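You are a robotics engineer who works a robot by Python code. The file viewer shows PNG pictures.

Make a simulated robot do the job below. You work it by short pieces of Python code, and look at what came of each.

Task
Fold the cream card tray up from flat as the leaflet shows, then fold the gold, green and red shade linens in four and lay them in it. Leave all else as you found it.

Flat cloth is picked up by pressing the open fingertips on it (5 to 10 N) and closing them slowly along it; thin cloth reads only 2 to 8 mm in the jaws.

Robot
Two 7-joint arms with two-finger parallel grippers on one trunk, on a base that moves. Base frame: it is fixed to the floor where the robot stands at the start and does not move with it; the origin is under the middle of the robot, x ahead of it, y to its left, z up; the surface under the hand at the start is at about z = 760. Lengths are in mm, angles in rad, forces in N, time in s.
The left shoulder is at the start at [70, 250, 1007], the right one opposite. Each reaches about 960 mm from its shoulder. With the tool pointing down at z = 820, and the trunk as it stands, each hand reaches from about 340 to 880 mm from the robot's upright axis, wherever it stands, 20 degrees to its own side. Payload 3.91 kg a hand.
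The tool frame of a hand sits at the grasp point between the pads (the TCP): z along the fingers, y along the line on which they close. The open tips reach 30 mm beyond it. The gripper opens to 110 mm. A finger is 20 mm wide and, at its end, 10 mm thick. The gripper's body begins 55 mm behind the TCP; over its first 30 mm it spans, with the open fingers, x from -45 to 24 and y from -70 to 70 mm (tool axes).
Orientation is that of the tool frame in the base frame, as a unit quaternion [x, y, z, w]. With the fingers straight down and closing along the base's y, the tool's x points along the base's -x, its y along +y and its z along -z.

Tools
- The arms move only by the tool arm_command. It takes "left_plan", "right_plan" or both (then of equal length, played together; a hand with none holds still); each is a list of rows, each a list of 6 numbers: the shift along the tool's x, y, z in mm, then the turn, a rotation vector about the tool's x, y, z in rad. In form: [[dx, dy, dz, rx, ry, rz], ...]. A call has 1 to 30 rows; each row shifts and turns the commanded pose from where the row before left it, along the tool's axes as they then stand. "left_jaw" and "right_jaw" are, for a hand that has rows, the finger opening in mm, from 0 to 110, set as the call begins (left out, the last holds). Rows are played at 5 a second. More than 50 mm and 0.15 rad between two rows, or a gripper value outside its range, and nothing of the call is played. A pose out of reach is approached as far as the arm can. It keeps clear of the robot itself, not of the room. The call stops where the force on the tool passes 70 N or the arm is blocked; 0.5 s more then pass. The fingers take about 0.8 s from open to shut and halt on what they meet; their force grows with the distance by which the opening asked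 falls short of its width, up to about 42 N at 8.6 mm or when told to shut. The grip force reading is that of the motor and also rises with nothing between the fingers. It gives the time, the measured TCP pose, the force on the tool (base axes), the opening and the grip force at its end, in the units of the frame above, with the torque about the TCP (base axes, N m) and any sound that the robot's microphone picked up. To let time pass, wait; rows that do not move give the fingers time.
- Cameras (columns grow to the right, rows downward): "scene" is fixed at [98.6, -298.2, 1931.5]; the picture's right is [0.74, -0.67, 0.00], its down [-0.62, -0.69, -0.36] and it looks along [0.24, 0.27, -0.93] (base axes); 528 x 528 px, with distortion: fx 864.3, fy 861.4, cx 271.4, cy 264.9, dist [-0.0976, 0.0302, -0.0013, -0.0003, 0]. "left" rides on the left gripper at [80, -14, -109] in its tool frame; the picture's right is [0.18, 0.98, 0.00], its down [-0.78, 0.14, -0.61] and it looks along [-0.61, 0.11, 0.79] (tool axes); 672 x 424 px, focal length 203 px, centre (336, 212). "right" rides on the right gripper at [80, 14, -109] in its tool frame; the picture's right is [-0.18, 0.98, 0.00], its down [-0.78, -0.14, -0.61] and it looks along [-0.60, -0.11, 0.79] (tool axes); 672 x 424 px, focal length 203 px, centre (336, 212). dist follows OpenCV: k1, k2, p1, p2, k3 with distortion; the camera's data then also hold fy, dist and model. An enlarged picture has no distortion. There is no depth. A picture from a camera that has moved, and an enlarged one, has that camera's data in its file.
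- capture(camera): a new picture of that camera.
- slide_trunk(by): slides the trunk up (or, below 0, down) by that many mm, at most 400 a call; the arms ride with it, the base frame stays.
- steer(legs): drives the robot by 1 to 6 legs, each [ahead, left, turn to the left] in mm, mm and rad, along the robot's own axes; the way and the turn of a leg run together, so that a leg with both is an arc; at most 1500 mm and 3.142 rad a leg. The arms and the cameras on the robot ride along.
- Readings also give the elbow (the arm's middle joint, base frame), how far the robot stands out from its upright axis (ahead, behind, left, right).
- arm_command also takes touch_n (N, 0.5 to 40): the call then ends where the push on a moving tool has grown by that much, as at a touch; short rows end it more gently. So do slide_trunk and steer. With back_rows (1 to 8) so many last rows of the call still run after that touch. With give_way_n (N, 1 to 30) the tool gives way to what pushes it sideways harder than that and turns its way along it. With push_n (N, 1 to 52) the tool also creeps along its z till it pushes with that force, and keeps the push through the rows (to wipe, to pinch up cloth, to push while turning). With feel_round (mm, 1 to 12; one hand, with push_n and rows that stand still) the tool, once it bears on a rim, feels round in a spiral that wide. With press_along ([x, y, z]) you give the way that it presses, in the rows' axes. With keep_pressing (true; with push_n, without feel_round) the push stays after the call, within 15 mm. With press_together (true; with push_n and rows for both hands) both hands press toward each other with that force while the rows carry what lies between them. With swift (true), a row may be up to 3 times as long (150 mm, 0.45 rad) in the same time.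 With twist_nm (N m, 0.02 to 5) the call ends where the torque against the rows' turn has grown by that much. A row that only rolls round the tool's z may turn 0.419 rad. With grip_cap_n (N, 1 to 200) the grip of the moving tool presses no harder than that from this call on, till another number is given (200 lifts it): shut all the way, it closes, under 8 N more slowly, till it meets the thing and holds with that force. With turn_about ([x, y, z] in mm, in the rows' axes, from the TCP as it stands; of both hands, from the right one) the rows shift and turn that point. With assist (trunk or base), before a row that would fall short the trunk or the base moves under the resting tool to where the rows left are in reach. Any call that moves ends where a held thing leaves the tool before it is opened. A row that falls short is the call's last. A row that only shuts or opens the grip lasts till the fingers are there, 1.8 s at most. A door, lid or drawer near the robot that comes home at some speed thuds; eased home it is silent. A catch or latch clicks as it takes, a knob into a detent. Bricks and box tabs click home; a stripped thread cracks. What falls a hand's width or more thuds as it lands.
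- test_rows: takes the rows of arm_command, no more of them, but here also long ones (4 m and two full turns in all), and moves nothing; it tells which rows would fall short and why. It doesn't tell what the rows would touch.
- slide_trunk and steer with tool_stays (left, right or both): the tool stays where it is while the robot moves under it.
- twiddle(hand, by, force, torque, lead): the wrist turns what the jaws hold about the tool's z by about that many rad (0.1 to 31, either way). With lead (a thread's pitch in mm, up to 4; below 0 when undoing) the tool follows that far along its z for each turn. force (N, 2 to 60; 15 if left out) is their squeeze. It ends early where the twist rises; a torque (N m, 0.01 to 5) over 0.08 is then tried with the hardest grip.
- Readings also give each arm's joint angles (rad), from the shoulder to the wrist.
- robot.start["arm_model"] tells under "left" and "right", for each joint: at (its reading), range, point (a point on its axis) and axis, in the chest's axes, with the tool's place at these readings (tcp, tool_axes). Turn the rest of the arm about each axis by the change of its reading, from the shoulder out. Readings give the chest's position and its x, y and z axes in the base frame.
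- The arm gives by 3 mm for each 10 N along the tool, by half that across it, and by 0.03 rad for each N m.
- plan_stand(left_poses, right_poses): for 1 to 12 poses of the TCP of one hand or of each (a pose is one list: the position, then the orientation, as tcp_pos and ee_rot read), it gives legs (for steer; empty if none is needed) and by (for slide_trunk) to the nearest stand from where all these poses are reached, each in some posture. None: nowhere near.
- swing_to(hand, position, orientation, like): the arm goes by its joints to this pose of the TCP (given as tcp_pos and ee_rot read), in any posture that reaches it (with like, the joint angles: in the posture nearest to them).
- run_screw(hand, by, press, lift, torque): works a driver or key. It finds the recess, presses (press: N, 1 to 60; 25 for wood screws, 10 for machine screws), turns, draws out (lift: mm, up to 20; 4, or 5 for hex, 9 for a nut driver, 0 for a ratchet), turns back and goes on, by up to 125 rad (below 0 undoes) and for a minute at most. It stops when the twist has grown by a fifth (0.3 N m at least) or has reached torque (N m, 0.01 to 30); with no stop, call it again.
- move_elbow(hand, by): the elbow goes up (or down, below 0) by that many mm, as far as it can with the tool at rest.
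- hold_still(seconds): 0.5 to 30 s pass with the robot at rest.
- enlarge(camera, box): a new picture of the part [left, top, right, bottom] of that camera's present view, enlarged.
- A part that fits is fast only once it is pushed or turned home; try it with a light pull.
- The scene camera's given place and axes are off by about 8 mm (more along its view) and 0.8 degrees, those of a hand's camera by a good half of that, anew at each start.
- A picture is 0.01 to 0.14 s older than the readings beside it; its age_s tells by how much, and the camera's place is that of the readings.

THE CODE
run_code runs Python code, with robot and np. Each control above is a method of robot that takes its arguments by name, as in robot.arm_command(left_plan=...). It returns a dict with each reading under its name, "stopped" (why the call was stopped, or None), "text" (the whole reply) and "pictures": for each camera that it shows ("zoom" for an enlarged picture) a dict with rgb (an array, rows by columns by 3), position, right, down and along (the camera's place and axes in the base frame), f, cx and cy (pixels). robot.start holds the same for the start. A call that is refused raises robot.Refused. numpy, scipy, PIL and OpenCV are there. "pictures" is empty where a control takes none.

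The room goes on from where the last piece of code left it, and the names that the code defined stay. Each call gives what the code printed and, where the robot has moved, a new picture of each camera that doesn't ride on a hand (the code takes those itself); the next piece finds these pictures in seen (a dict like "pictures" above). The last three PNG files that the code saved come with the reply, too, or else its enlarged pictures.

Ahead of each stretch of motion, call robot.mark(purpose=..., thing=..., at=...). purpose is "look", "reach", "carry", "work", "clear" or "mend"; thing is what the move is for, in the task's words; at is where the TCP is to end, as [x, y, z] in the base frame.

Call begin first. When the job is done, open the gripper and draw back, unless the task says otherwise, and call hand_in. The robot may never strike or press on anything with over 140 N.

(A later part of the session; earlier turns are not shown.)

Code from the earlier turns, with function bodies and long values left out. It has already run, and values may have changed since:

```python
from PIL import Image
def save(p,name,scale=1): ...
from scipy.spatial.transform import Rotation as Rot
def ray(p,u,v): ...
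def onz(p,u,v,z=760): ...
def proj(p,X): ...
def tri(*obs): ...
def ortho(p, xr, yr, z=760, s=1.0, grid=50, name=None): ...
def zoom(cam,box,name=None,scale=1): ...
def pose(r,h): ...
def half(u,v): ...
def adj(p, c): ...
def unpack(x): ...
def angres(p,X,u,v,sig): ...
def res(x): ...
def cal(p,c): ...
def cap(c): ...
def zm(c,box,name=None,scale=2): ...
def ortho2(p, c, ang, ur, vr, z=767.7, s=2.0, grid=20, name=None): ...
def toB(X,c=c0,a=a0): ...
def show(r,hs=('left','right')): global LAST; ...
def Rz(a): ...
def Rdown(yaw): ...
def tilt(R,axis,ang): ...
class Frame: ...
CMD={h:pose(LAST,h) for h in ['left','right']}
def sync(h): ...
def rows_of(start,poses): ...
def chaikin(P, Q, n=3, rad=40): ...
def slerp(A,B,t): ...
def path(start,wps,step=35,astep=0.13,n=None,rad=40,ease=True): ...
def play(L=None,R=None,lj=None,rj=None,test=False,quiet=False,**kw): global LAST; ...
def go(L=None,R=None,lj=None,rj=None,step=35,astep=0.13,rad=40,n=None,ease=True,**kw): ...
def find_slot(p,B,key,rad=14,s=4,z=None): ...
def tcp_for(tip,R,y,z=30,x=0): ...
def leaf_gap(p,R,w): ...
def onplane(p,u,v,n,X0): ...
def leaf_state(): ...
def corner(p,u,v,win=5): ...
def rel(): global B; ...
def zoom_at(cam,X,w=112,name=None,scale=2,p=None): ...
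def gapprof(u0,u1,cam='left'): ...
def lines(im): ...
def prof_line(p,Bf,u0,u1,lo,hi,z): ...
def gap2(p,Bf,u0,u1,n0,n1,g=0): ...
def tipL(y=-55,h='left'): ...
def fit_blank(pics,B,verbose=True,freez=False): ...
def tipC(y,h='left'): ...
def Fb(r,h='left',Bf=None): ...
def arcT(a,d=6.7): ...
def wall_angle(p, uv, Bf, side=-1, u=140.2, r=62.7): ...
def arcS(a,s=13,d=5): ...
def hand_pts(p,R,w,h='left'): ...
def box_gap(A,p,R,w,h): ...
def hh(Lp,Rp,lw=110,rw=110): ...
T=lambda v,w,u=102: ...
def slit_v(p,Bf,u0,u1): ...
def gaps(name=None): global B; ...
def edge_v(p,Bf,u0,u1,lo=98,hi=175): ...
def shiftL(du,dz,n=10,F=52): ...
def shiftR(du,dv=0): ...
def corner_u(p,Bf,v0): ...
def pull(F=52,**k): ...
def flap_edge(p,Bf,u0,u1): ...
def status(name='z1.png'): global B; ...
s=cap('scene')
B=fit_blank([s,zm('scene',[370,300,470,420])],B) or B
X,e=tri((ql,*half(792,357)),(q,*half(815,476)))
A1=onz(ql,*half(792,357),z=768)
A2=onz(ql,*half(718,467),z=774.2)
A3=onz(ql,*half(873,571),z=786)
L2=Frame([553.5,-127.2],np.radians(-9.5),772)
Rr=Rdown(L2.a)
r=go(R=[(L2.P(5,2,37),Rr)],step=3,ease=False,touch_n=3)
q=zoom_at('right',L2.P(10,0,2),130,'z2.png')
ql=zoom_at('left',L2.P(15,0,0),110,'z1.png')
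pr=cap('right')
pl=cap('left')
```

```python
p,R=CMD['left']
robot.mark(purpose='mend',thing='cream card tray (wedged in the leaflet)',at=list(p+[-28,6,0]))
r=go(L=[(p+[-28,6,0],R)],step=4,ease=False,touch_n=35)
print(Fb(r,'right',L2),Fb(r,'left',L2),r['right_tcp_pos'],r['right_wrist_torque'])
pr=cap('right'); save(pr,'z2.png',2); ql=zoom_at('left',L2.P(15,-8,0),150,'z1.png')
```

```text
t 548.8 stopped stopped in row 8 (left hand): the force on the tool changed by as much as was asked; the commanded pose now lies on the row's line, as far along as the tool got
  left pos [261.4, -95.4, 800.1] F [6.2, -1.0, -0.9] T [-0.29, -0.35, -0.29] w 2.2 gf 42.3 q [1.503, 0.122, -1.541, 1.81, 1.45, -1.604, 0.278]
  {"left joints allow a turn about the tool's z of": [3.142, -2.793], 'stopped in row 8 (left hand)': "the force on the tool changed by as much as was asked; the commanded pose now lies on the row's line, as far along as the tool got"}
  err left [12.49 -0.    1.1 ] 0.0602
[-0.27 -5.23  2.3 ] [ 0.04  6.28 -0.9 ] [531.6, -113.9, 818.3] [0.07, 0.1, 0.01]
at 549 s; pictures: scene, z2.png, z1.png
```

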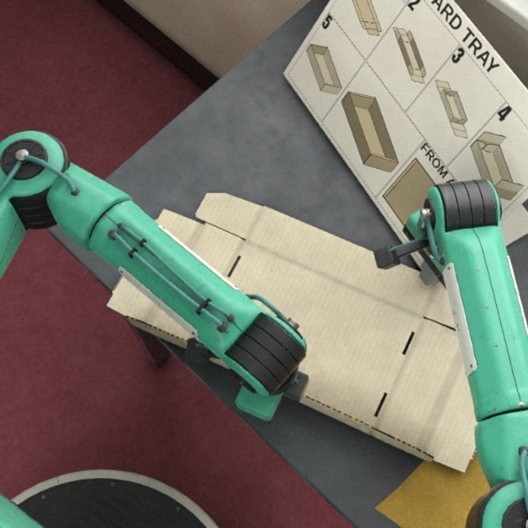

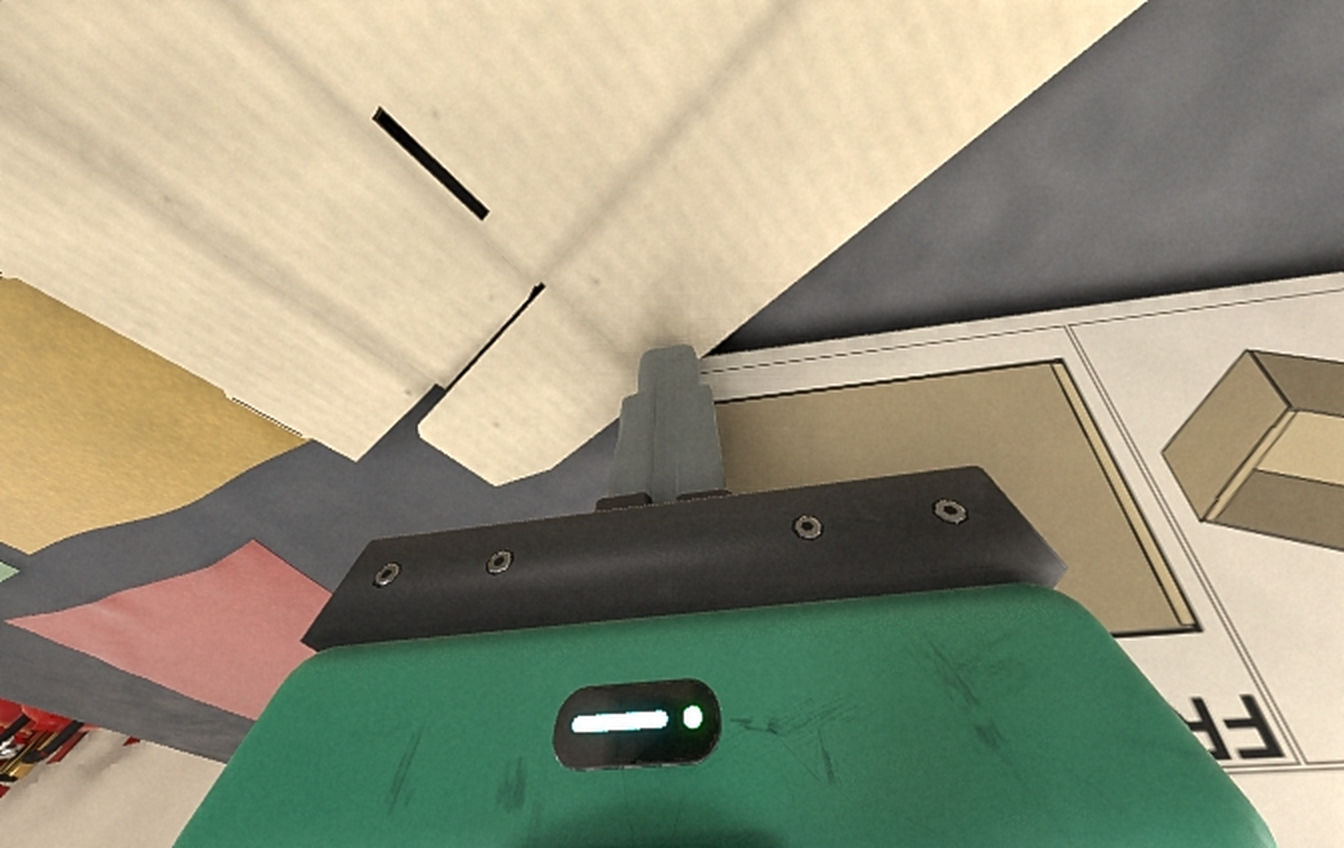

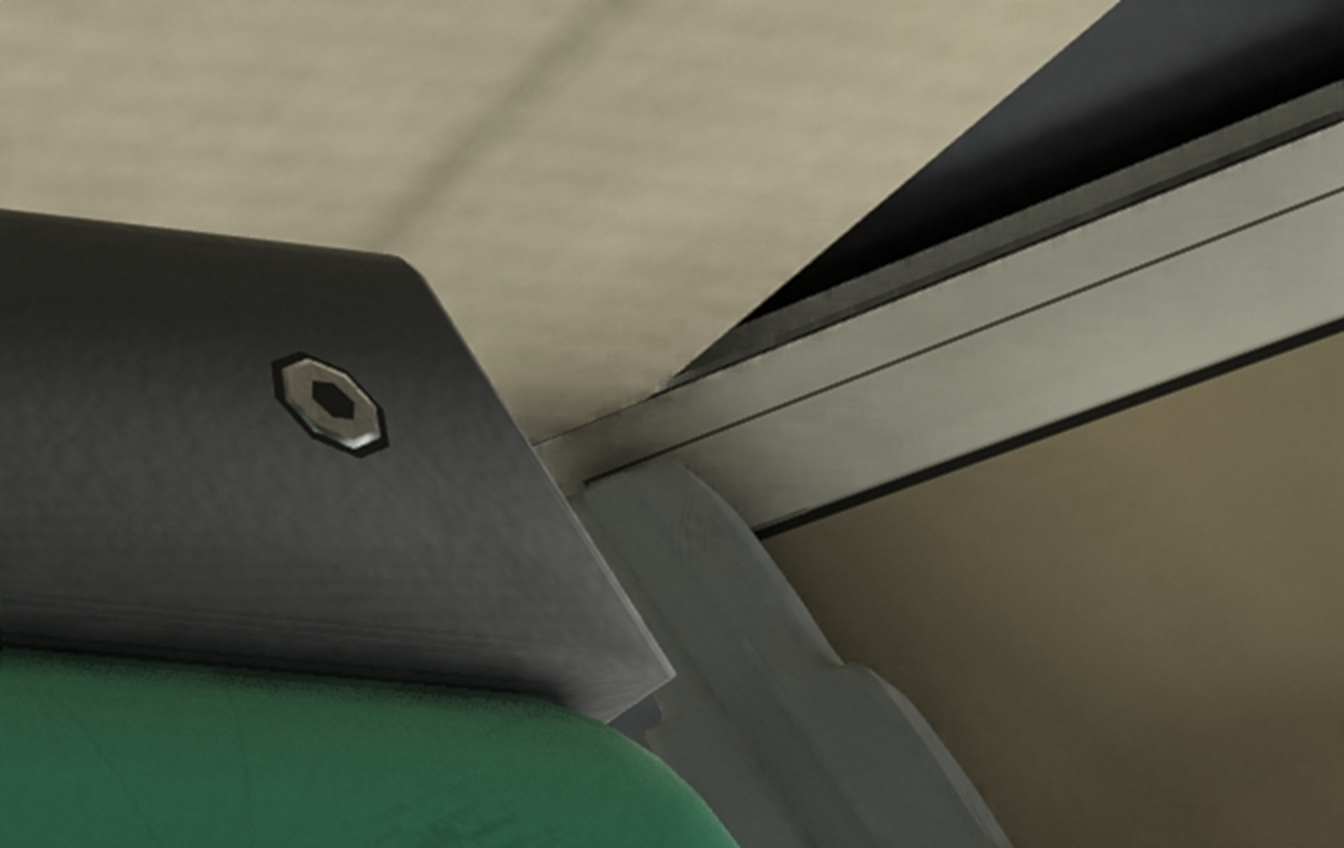

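```python
sync('left'); sync('right')
pr0,Rr=CMD['right']; pl0,Rl_=CMD['left']
r=go(R=[(pr0-6.5*L2.u+3*L2.v+[0,0,-5],Rr)],n=3,quiet=True)
r=go(L=[(pl0-12*L2.v,Rl_)],R=[(CMD['right'][0]+3*L2.v,Rr)],n=4)
print(Fb(r,'right',L2),Fb(r,'left',L2))
def snap():
    a=zm('right',[280,150,400,226]); return a['rgb']
ims=[snap()]
for i in range(3):
    LAST=robot.hold_still(seconds=5); print(LAST['t'],Fb(LAST,'right',L2),Fb(LAST,'left',L2),LAST['right_tcp_pos'],LAST['left_tcp_pos'],LAST['right_wrist_torque'])
    ims.append(snap())
    if Fb(LAST,'left',L2)[1]<8: break
while len(ims)<4: ims.append(ims[-1]*0)
Image.fromarray(np.vstack([np.hstack(ims[:2]),np.hstack(ims[2:])])).save('z1.png')
```

```text
t 550.8 stopped None
  left pos [257.4, -93.2, 800.0] F [34.4, -5.3, -1.6] T [0.66, -0.68, -0.6] w 2.4 gf 42.3 q [1.511, 0.117, -1.553, 1.826, 1.435, -1.62, 0.297]
  right pos [530.5, -117.8, 818.4] F [-28.0, 4.9, 15.7] T [0.16, 0.68, 0.0] w 0.0 gf 27.2 q [1.595, 0.478, -1.602, 1.21, -1.491, 1.576, -2.018]
  {"left joints allow a turn about the tool's z of": [3.316, -2.793], "right joints allow a turn about the tool's z of": [5.061, -0.873]}
  err left [ 7.84  0.22 -0.1 ] 0.0341
  err right [-5.94  3.5   5.1 ] 0.0199
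[  0.21 -28.42  15.7 ] [ 0.45 34.8  -1.6 ]
555.9 [  0.03 -28.29  15.6 ] [ 1.47 31.19 -1.8 ] [530.0, -117.5, 818.7] [256.1, -92.8, 800.1] [0.16, 0.72, 0.0]
560.9 [  0.05 -28.19  15.5 ] [ 1.22 29.1  -1.7 ] [530.0, -117.5, 818.7] [256.0, -92.9, 800.3] [0.16, 0.69, 0.0]
565.9 [  0.1 -27.9  15.5] [ 0.89 28.95 -1.5 ] [530.0, -117.5, 818.7] [255.9, -92.9, 800.3] [0.16, 0.71, 0.0]
at 566 s; pictures: scene, z1.png
```

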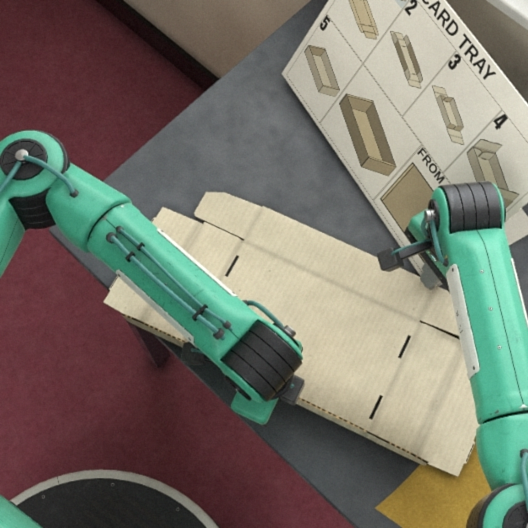

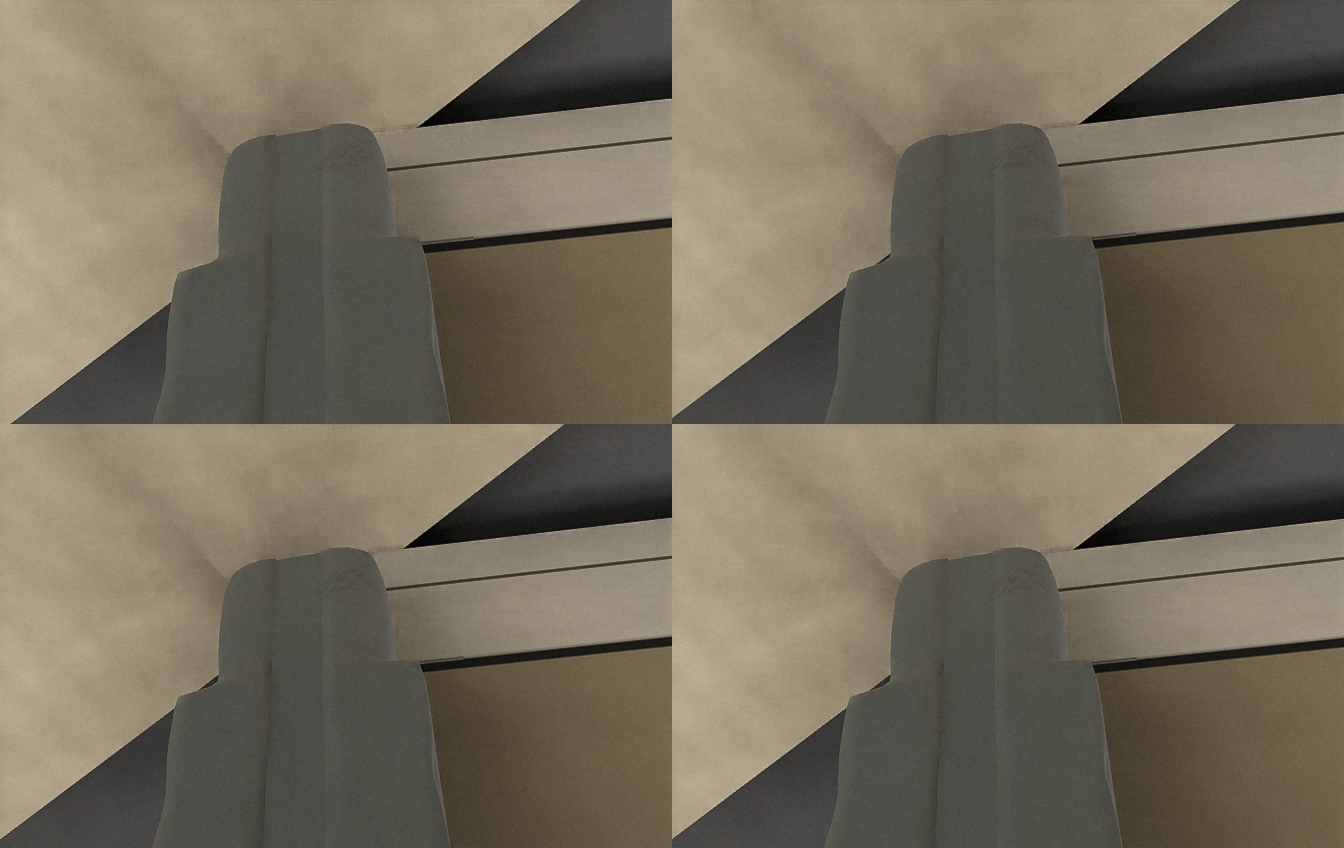

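```python
def overlap():
    a=zm('right',[280,150,400,226]); g=a['rgb'].astype(float).mean(2)
    # crossing: lowest-left dark pixel of the gap between card and leaflet
    m=(g<45); m[:,:330]=False; m[190:,:]=False; m[:60]=False
    ys,xs=np.where(m); 
    if len(xs)==0: return a['rgb'],None
    i=xs.argmin(); return a['rgb'],(int(xs[i]),int(ys[i]))
pl0,Rl_=CMD['left']; tp=pl0+Rl_@[0,0,30]; Rt=tilt(Rl_,B.u,0.11)
r=go(L=[(tcp_for(tp-8*L2.v+[0,0,-1],Rt,0),Rt)],R=[(CMD['right'][0]+3*L2.v,CMD['right'][1])],n=5)
print(Fb(r,'right',L2),Fb(r,'left',L2))
im,c=overlap(); ims=[im]; print(c)
for i in range(3):
    LAST=robot.hold_still(seconds=12); im,c=overlap(); ims.append(im)
    print(LAST['t'],c,Fb(LAST,'right',L2),Fb(LAST,'left',L2),LAST['left_grip_width'])
    if Fb(LAST,'left',L2)[1]<8: break
while len(ims)<4: ims.append(ims[-1]*0)
Image.fromarray(np.vstack([np.hstack(ims[:2]),np.hstack(ims[2:])])).save('z1.png')
```

```text
t 567.1 stopped None
  left pos [255.7, -90.6, 800.4] F [47.0, -7.3, -1.8] T [1.11, -1.0, -0.74] w 2.7 gf 41.4 q [1.489, 0.131, -1.525, 1.796, 1.503, -1.625, 0.251]
  right pos [529.8, -116.7, 821.2] F [-38.4, 6.5, 21.7] T [0.23, 1.01, 0.0] w 0.0 gf 27.8 q [1.597, 0.473, -1.599, 1.197, -1.478, 1.588, -2.026]
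  {"left joints allow a turn about the tool's z of": [3.142, -2.793], "right joints allow a turn about the tool's z of": [5.061, -0.873]}
  err left [11.01  0.17  1.31] 0.0573
  err right [-9.6  5.1  7.9] 0.0333
[  0.07 -38.95  21.7 ] [ 0.56 47.56 -1.8 ]
(381, 146)
579.1 (362, 107) [  0.24 -39.18  21.8 ] [ 1.56 41.41 -1.6 ] 2.7
591.1 (346, 111) [  0.35 -37.88  21.1 ] [ 0.77 39.11 -1.6 ] 2.7
603.1 (331, 115) [  0.65 -36.1   20.2 ] [ 0.45 37.24 -1.3 ] 2.7
at 603 s; pictures: scene, z1.png
```

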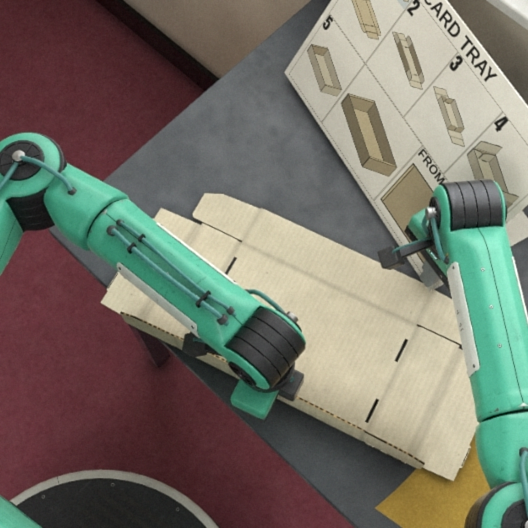

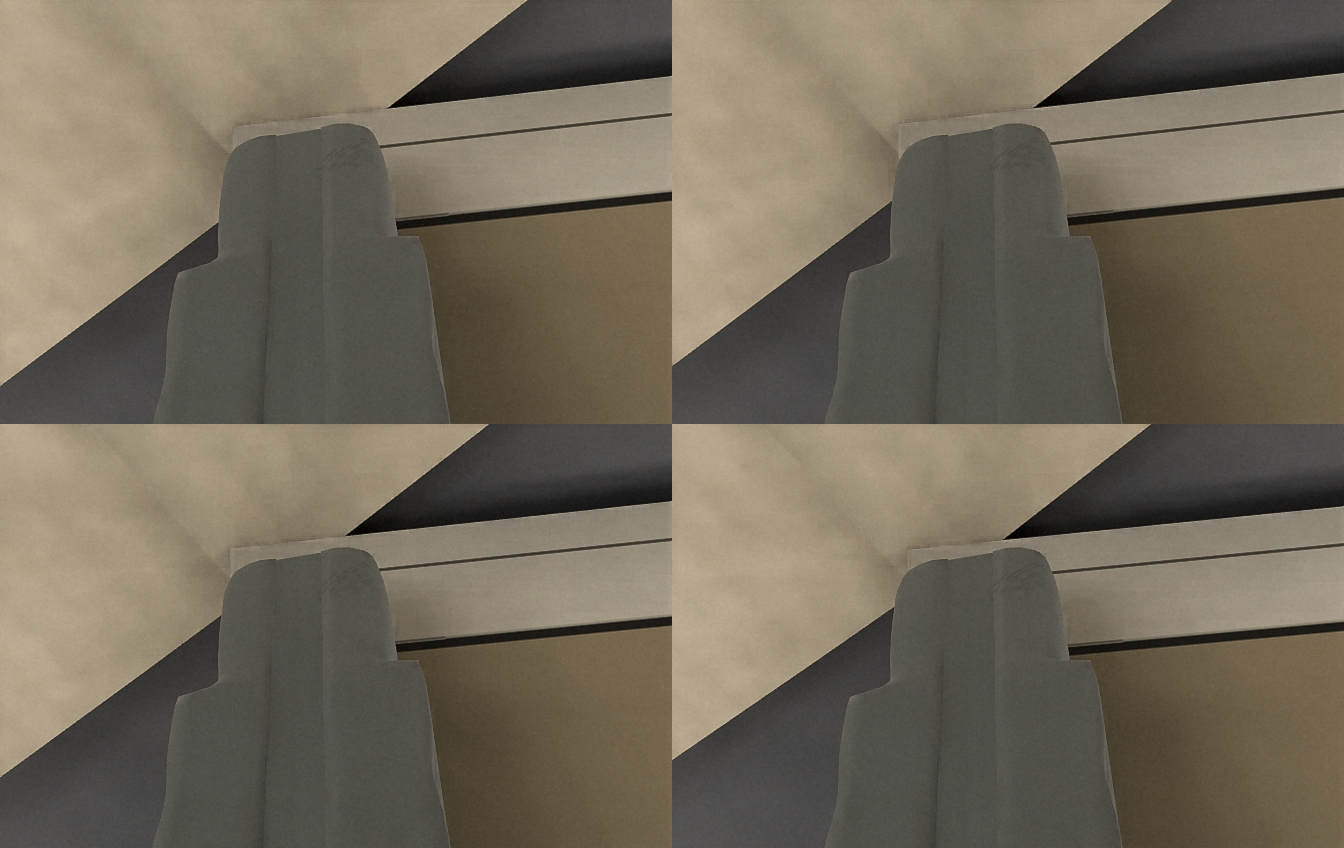

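```python
r=go(R=[(CMD['right'][0]-2.5*L2.u-3*L2.v,CMD['right'][1])],n=2)
ims=[]
for i in range(6):
    LAST=robot.hold_still(seconds=8); im,c=overlap(); ims.append(im)
    print(LAST['t'],c,Fb(LAST,'right',L2),Fb(LAST,'left',L2),LAST['left_grip_width'])
    if Fb(LAST,'left',L2)[1]<8: break
ims=ims[-4:]
while len(ims)<4: ims.append(ims[-1]*0)
Image.fromarray(np.vstack([np.hstack(ims[:2]),np.hstack(ims[2:])])).save('z1.png')
```

```text
t 603.7 stopped None
  right pos [528.7, -119.6, 819.5] F [-31.2, 5.6, 17.7] T [0.21, 0.82, -0.01] w 0.0 gf 26.8 q [1.595, 0.483, -1.6, 1.213, -1.484, 1.581, -2.019]
  {"right joints allow a turn about the tool's z of": [5.061, -0.873]}
  err right [-7.33  4.17  6.2 ] 0.0283
611.7 (343, 122) [  0.65 -31.84  17.6 ] [ 0.33 34.11 -1.3 ] 2.7
619.7 (337, 123) [  0.65 -31.24  17.4 ] [ 0.09 32.63 -1.5 ] 2.5
627.7 (330, 118) [  1.11 -29.69  16.7 ] [ 0.4  29.64 -0.4 ] 2.5
635.7 (330, 110) [  1.07 -28.77  16.  ] [-0.29 27.32 -0.4 ] 2.5
643.7 (330, 123) [-0.31 -0.05 -0.5 ] [-0.38  0.77 -0.2 ] 2.2
at 644 s; pictures: scene, z1.png
```

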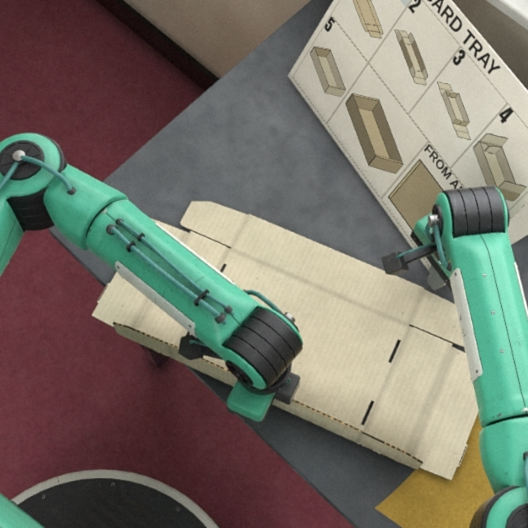

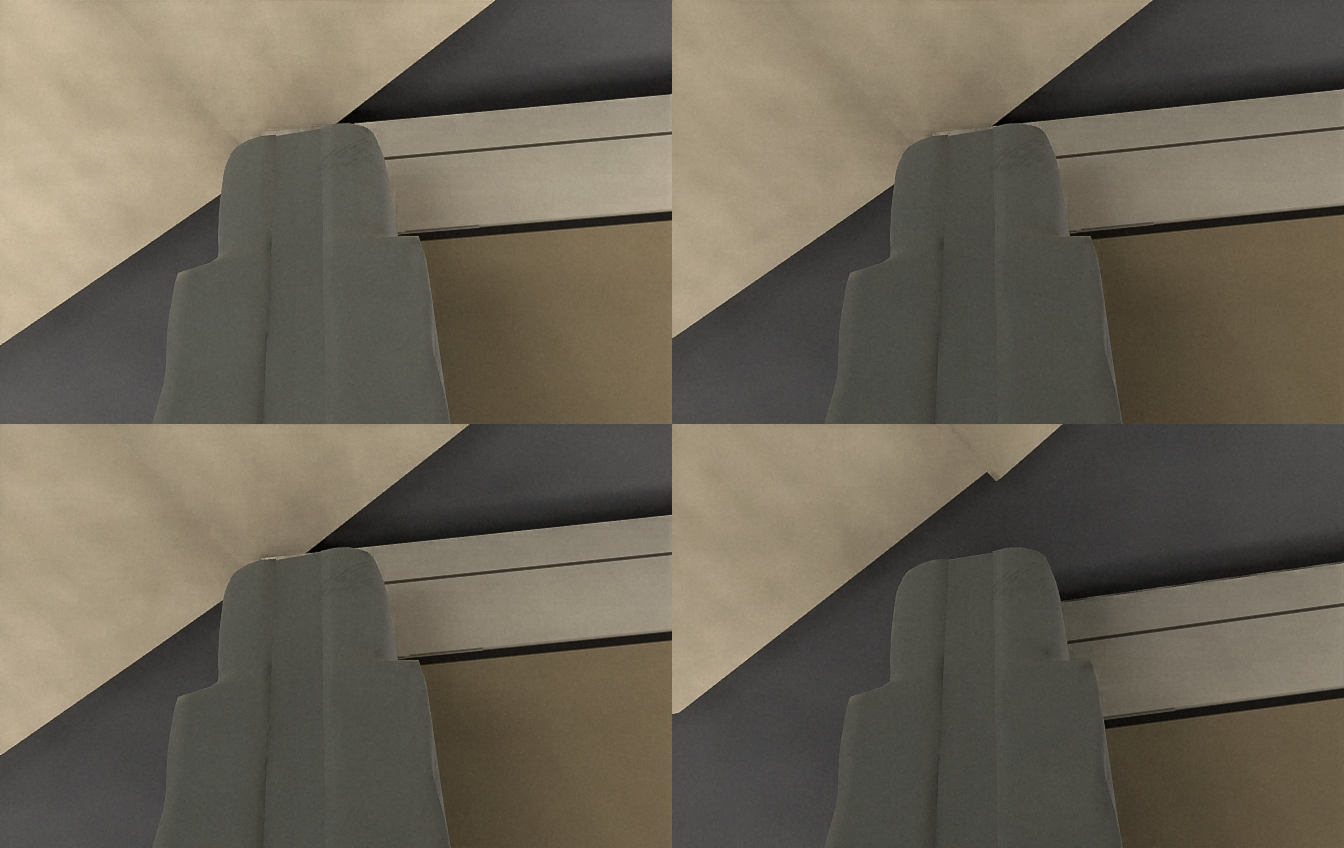

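```python
show(LAST); sync('left'); sync('right')
s=cap('scene')
X1=onz(s,396,351); X2=onz(s,368,413); d=X1-X2; a=np.arctan2(d[1],d[0]); Bg=Frame((X1+X2)/2+136.3*np.array([-np.sin(a),np.cos(a),0]),a)
B=fit_blank([s,zm('scene',[335,325,445,435])],Bg); print(B.inv(CMD['left'][0]),B.inv(CMD['right'][0]))
print(Rot.from_matrix(CMD['left'][1]@Rdown(B.a-np.pi/2).T).as_rotvec()@np.array([B.u,B.v,B.w]).T)
print('leaflet',onz(s,289,76,z=767.5),onz(s,400,228,z=767.5))
save(cap('left'),'z1.png',2); save(cap('right'),'z2.png',2)
```

```text
t 643.7 stopped None
  left pos [243.3, -91.8, 798.3] F [0.7, -0.5, -0.2] T [0.16, 0.03, -0.05] w 2.2 gf 42.1 q [1.471, 0.143, -1.513, 1.817, 1.538, -1.62, 0.272]
  right pos [537.2, -124.8, 811.3] F [-0.1, -0.3, -0.5] T [0.04, 0.0, 0.01] w 0.0 gf 26.9 q [1.59, 0.489, -1.611, 1.213, -1.515, 1.559, -2.016]
  {'left_mean force': [16.69, -3.22, -0.38], 'right_mean force': [-17.32, 3.48, 9.61]}
blank [326.93 -54.67] 23.42 z 766.5 n 4 res 0.41
[ -0.83 -91.5   31.8 ] [-147.94  165.07   44.8 ]
[ 0.06 -0.    0.  ]
leaflet [616.23 273.54 767.5 ] [562.33 -31.87 767.5 ]
at 644 s; pictures: z1.png, z2.png
```

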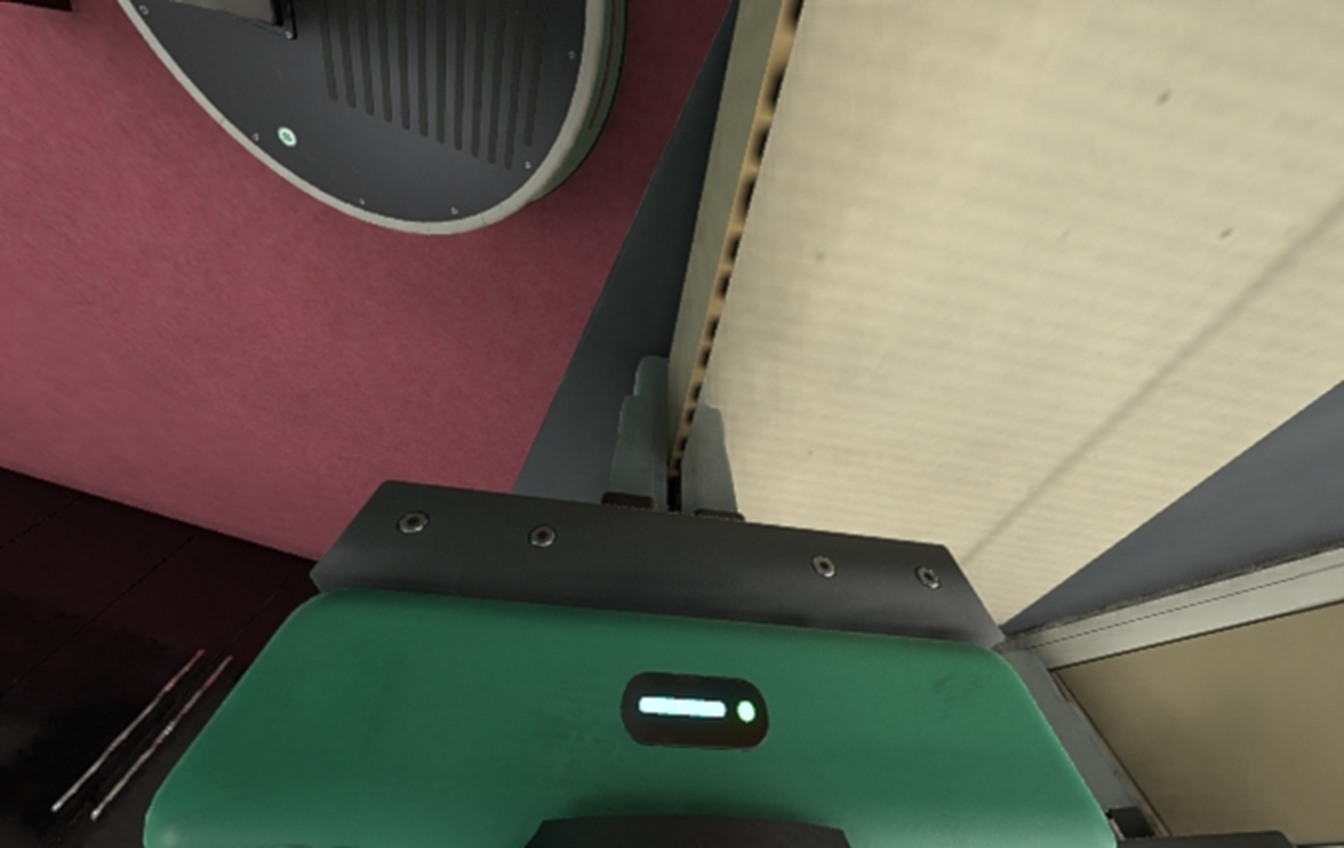

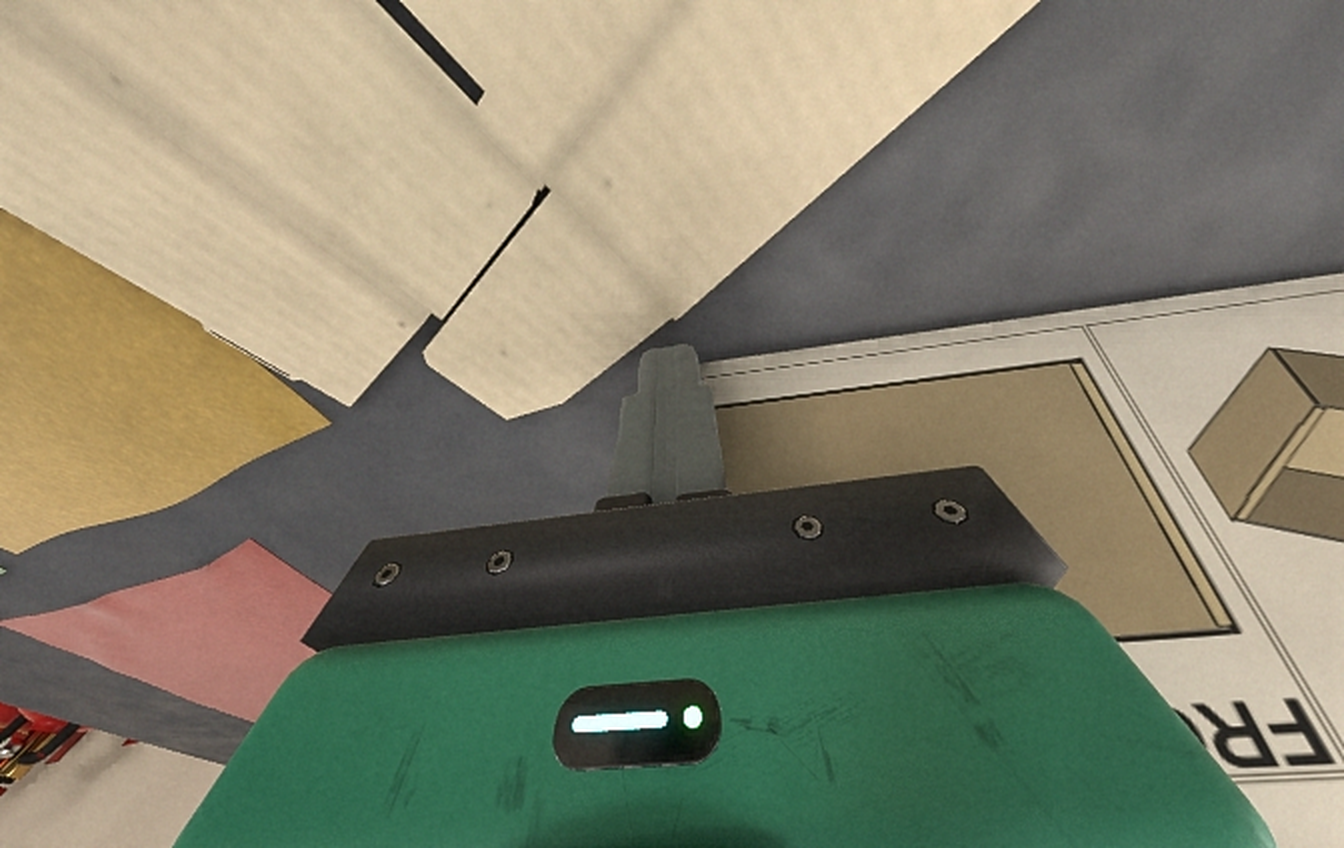

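```python
W=Frame([345,22],np.radians(10))
p0,R0=CMD['left']; RLv=Rdown(W.a-np.pi/2)
pe=W.P(-0.8,-91.5); pe[2]=p0[2]-0.5
sL=path(CMD['left'],[(p0+[0,8,9],slerp(R0,RLv,0.1)),(pe+[-3,-12,7],slerp(R0,RLv,0.9)),(pe,RLv)],step=14,rad=15)
Rh=Rdown(W.a)
sR=path(CMD['right'],[(CMD['right'][0]+[-28,-2,25],slerp(CMD['right'][1],Rh,0.2)),(W.P(-130,25,80),Rh)],n=len(sL))
c=[hh(a,b,3,110) for a,b in zip(sL,sR)]; print(c)
if min(c)>10:
    robot.mark(purpose='carry',thing='cream card tray',at=list(pe))
    r=play(L=sL[:2],R=sR[:2],quiet=True)
    r=play(L=sL[2:],R=sR[2:],rj=110)
    B=fit_blank([cap('scene')],W); Br=fit_blank([cap('right')],W,freez=True)
```

```text
[100, 85, 66, 48, 38, 37, 40, 32, 21]
t 646.4 stopped None
  left pos [254.4, 6.2, 797.5] F [0.7, 0.1, -0.3] T [0.21, -0.04, 0.03] w 2.2 gf 41.5 q [1.473, 0.372, -1.513, 1.929, 1.492, -1.621, -0.084]
  right pos [391.5, -101.4, 846.3] F [-0.1, -0.3, -0.5] T [0.05, 0.0, 0.01] w 110.0 gf 0.1 q [1.644, 0.6, -1.587, 1.745, -1.511, 1.581, -1.923]
  {"left joints allow a turn about the tool's z of": [2.793, -3.142], "right joints allow a turn about the tool's z of": [4.887, -1.047]}
  err left [-0.63  0.88 -0.3 ] 0.0044
  err right [-0.69  0.28 -0.2 ] 0.0051
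blank [344.27  23.25] 9.94 z 766.5 n 2 res 0.03
blank [344.15  25.02] 10.01 z 767.6 n 3 res 0.44
at 646 s; pictures: scene
```

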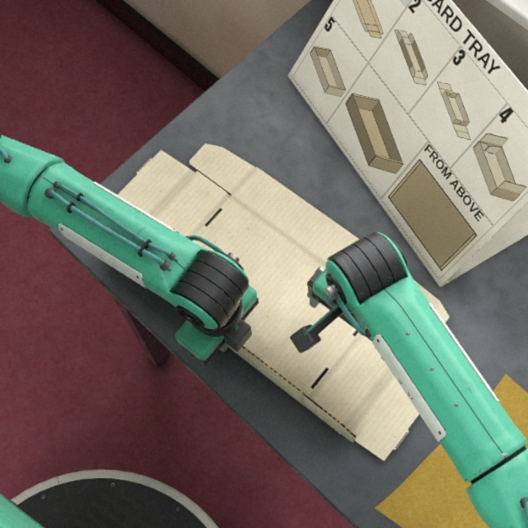

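```python
import inspect
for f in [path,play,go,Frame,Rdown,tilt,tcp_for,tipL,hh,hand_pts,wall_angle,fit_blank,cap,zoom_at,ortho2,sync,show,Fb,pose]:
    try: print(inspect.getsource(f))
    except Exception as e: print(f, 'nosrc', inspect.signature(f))
ps=cap('scene'); pl=cap('left'); pr=cap('right')
save(ps,'s.png',2); save(pl,'l.png',2); save(pr,'r.png',2)
```

```text
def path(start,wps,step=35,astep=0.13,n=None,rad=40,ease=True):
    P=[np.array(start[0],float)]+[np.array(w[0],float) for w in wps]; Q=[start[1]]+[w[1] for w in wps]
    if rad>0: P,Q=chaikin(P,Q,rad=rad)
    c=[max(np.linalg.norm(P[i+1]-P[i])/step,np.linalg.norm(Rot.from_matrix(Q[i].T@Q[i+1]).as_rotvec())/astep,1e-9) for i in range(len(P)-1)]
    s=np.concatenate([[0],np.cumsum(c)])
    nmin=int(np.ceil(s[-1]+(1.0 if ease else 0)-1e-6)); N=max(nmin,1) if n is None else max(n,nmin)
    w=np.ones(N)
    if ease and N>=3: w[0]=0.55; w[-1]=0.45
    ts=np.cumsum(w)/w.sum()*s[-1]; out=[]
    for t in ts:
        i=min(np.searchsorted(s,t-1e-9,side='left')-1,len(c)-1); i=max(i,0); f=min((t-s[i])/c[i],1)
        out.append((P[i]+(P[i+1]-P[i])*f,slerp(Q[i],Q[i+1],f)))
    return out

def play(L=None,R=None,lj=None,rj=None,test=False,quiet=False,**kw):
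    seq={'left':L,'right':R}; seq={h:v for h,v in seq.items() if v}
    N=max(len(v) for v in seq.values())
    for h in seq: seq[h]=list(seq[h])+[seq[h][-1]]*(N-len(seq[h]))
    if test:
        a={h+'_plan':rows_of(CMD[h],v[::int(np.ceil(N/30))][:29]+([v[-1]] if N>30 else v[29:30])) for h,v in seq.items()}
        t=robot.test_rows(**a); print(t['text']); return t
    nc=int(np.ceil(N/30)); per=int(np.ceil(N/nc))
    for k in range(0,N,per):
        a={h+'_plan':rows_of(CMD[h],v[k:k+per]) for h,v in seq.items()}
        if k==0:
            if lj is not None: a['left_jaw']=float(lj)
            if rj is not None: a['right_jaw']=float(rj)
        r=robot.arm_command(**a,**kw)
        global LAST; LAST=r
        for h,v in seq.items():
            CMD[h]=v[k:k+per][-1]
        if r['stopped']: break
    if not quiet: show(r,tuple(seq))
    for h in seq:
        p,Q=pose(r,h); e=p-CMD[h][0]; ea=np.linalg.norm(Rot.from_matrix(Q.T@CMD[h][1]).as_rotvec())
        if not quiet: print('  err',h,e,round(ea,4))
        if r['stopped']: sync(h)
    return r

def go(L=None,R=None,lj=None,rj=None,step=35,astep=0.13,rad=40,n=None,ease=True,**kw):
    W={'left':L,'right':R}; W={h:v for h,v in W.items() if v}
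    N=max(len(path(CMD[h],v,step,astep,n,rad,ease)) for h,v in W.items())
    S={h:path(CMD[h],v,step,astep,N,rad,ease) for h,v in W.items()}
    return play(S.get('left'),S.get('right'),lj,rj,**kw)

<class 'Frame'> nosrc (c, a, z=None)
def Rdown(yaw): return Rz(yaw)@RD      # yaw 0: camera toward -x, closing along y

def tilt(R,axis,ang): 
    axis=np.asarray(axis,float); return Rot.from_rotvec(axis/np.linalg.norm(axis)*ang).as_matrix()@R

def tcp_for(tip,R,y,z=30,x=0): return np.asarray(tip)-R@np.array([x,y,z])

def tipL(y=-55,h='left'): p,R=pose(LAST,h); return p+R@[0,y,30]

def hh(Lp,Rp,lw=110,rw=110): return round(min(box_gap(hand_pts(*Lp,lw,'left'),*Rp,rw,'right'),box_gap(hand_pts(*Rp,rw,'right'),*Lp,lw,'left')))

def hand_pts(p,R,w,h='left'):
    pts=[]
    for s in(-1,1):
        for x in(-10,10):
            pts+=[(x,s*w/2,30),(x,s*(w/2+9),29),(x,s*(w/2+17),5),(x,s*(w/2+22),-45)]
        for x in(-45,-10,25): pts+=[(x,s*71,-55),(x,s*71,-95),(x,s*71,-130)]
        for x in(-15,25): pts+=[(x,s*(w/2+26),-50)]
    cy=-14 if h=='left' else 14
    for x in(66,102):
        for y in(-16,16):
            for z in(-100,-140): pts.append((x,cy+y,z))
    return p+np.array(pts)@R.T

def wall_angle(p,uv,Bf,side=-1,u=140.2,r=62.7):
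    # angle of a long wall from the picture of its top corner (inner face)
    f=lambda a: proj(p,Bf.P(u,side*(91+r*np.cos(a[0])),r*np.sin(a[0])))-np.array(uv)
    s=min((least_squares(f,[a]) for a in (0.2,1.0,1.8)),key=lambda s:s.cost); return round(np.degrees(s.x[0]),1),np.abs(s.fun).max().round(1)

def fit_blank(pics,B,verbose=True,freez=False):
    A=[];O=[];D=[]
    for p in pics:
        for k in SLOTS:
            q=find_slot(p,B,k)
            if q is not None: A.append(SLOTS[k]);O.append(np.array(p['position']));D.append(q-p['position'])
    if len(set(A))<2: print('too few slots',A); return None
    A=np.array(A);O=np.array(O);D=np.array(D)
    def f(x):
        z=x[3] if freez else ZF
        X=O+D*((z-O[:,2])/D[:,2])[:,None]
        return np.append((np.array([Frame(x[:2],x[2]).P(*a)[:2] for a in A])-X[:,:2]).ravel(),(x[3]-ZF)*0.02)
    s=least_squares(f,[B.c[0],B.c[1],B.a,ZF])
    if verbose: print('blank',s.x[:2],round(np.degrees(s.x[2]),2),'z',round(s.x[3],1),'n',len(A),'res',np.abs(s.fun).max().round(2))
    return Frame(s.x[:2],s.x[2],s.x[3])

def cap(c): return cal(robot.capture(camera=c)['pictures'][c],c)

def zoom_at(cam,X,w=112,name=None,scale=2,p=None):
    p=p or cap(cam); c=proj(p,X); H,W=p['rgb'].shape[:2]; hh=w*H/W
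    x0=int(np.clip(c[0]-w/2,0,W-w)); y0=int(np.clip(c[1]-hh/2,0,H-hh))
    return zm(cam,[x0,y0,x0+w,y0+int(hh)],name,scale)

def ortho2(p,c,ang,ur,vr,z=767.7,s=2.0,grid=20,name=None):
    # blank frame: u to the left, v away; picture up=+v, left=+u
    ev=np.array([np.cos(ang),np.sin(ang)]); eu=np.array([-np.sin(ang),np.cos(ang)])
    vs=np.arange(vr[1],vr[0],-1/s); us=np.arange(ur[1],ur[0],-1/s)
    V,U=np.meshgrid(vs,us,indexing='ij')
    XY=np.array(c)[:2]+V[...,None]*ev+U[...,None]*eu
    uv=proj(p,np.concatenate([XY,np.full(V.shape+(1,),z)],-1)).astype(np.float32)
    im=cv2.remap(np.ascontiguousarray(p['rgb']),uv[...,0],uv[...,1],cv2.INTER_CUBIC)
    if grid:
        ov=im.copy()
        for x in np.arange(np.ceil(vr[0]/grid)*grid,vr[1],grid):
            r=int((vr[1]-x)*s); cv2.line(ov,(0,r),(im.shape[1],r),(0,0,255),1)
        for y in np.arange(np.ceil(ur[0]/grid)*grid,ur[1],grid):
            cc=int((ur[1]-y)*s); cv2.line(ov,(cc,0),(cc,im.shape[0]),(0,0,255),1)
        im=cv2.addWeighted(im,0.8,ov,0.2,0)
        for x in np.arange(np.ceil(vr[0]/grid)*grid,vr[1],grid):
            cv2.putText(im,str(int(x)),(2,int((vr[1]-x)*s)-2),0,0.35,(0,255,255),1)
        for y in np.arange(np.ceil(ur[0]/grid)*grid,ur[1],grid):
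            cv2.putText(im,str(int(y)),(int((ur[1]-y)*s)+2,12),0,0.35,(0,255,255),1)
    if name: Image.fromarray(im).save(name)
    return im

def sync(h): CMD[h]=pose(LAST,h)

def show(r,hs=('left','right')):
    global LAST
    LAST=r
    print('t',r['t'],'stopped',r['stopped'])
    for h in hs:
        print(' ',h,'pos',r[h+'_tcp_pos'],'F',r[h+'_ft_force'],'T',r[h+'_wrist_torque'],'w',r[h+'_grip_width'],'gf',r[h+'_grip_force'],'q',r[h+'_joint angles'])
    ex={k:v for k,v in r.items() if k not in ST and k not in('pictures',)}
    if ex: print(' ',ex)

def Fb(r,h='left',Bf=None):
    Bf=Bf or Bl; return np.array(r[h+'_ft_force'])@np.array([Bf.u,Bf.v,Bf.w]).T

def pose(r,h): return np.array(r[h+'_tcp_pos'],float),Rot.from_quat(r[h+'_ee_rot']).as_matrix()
at 646 s; pictures: s.png, l.png, r.png
```

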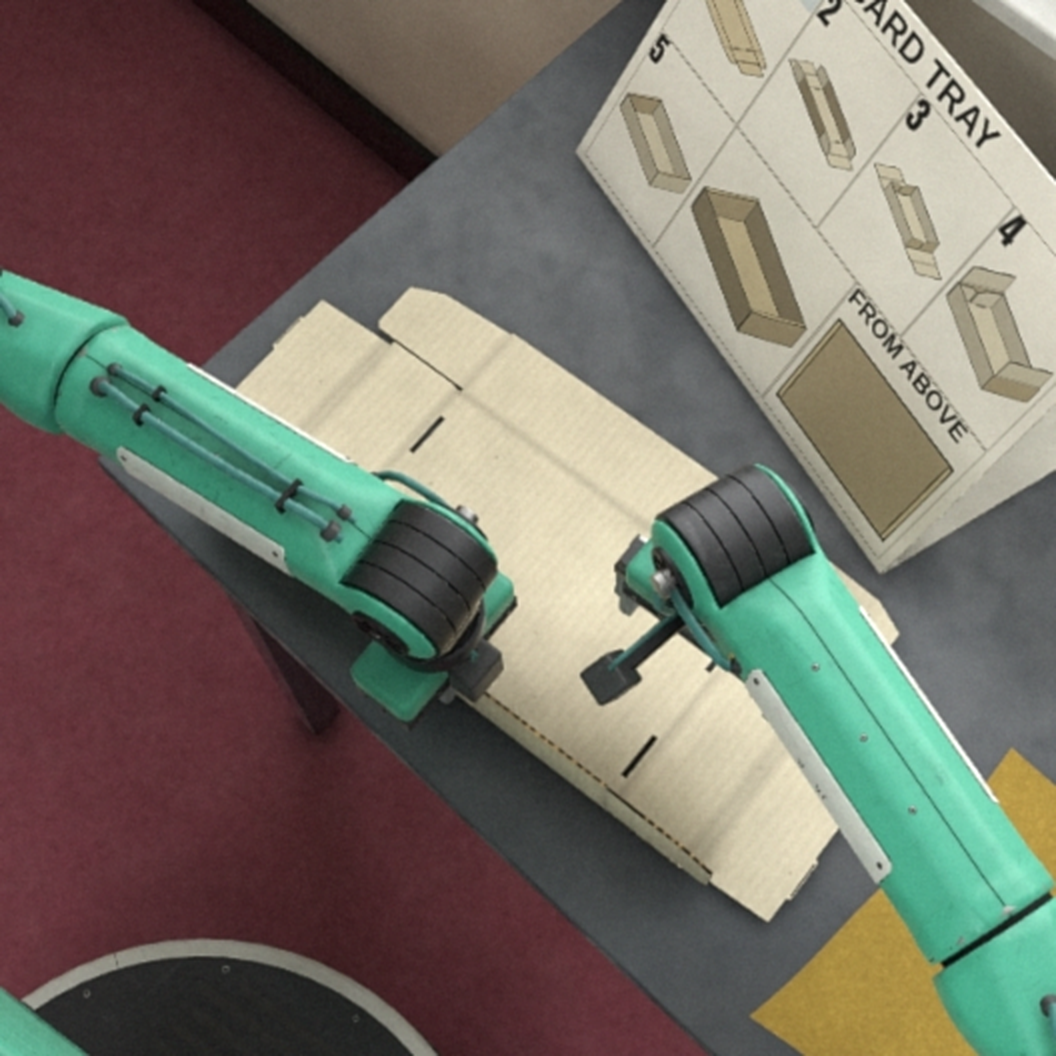

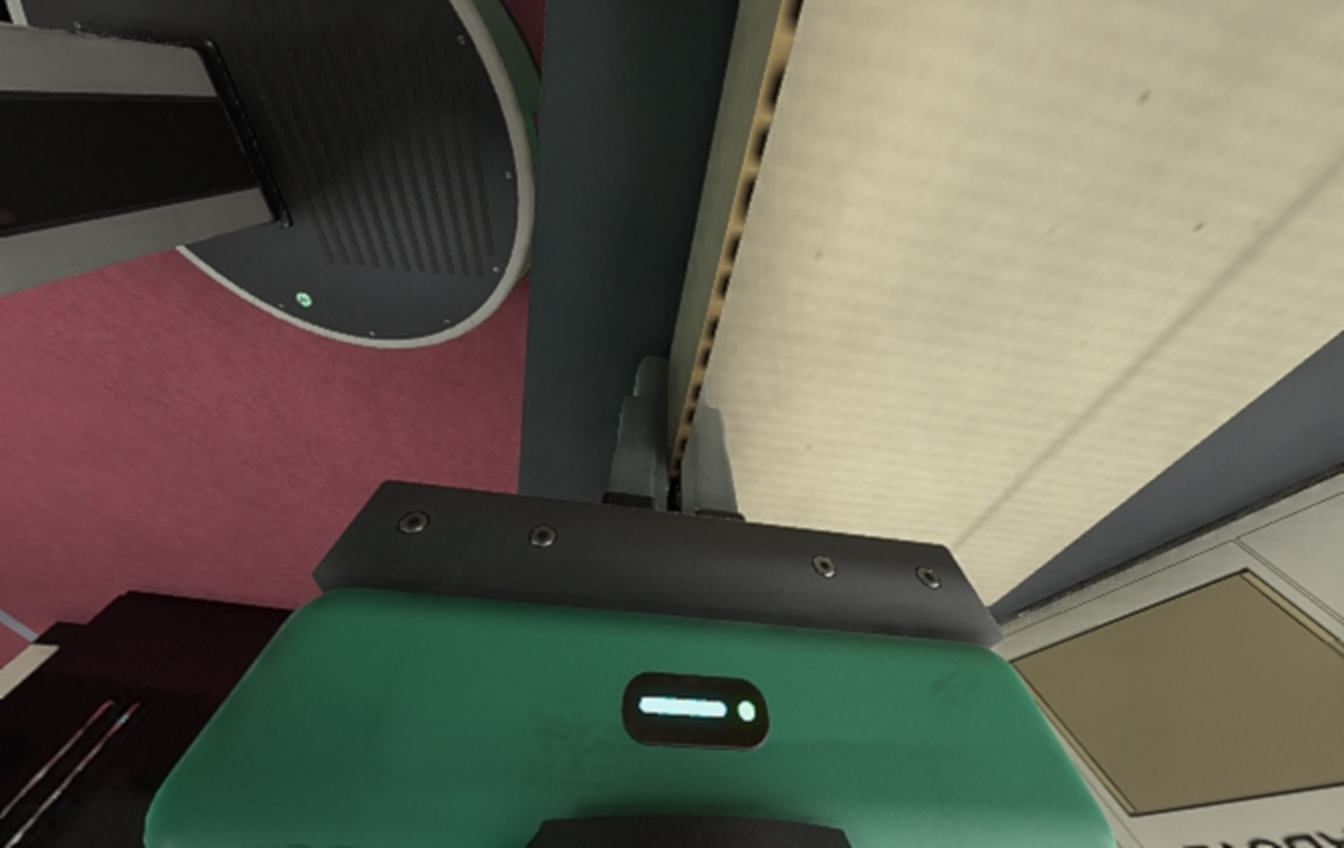

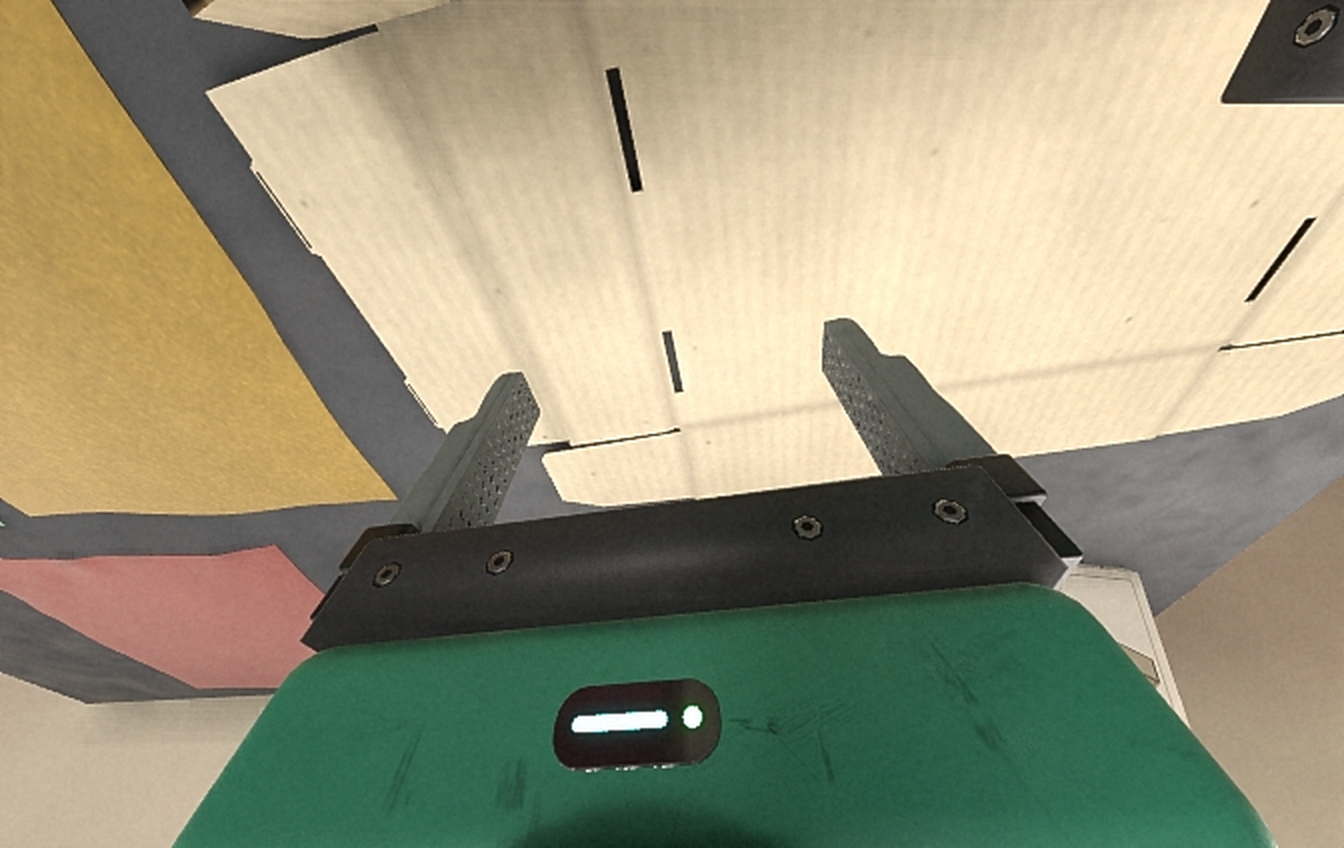

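```python
pr=cap('right'); pl=cap('left'); ps=cap('scene')
Br=fit_blank([pr],Br,freez=True)
im1=ortho2(pr,Br.c,Br.a,(-260,260),(60,200),z=Br.c[2],s=2.5,grid=20)
im2=ortho2(ps,B.c,B.a,(-260,260),(60,200),z=766.5,s=2.5,grid=20)
im3=ortho2(pl,B.c+[-3,0,0],B.a,(-260,260),(60,200),z=764,s=2.5,grid=20)
Image.fromarray(np.vstack([im1,im2,im3])).save('o.png')
Bl=Frame(B.c[:2]+[-3,0],B.a,764)
print(Bl.inv(CMD['left'][0]),Br.inv(CMD['right'][0]))
for uc,vc in [(-88,10),(-80,10),(-95,10),(-88,5),(-95,0),(-100,0)]:
    Rp=(Br.P(uc,vc,30),Rdown(Br.a)); print(uc,vc,hh(CMD['left'],Rp,3,110), hh((CMD['left'][0]+[0,0,25],CMD['left'][1]),Rp,60,110))
```

```text
blank [344.11  25.  ] 10.0 z 768.6 n 3 res 0.48
[ -2.77 -88.04  33.8 ] [-133.11   25.36   77.85]
-88 10 4 0
-80 10 0 0
-95 10 5 0
-88 5 0 0
-95 0 0 0
-100 0 0 0
at 646 s; pictures: o.png
```

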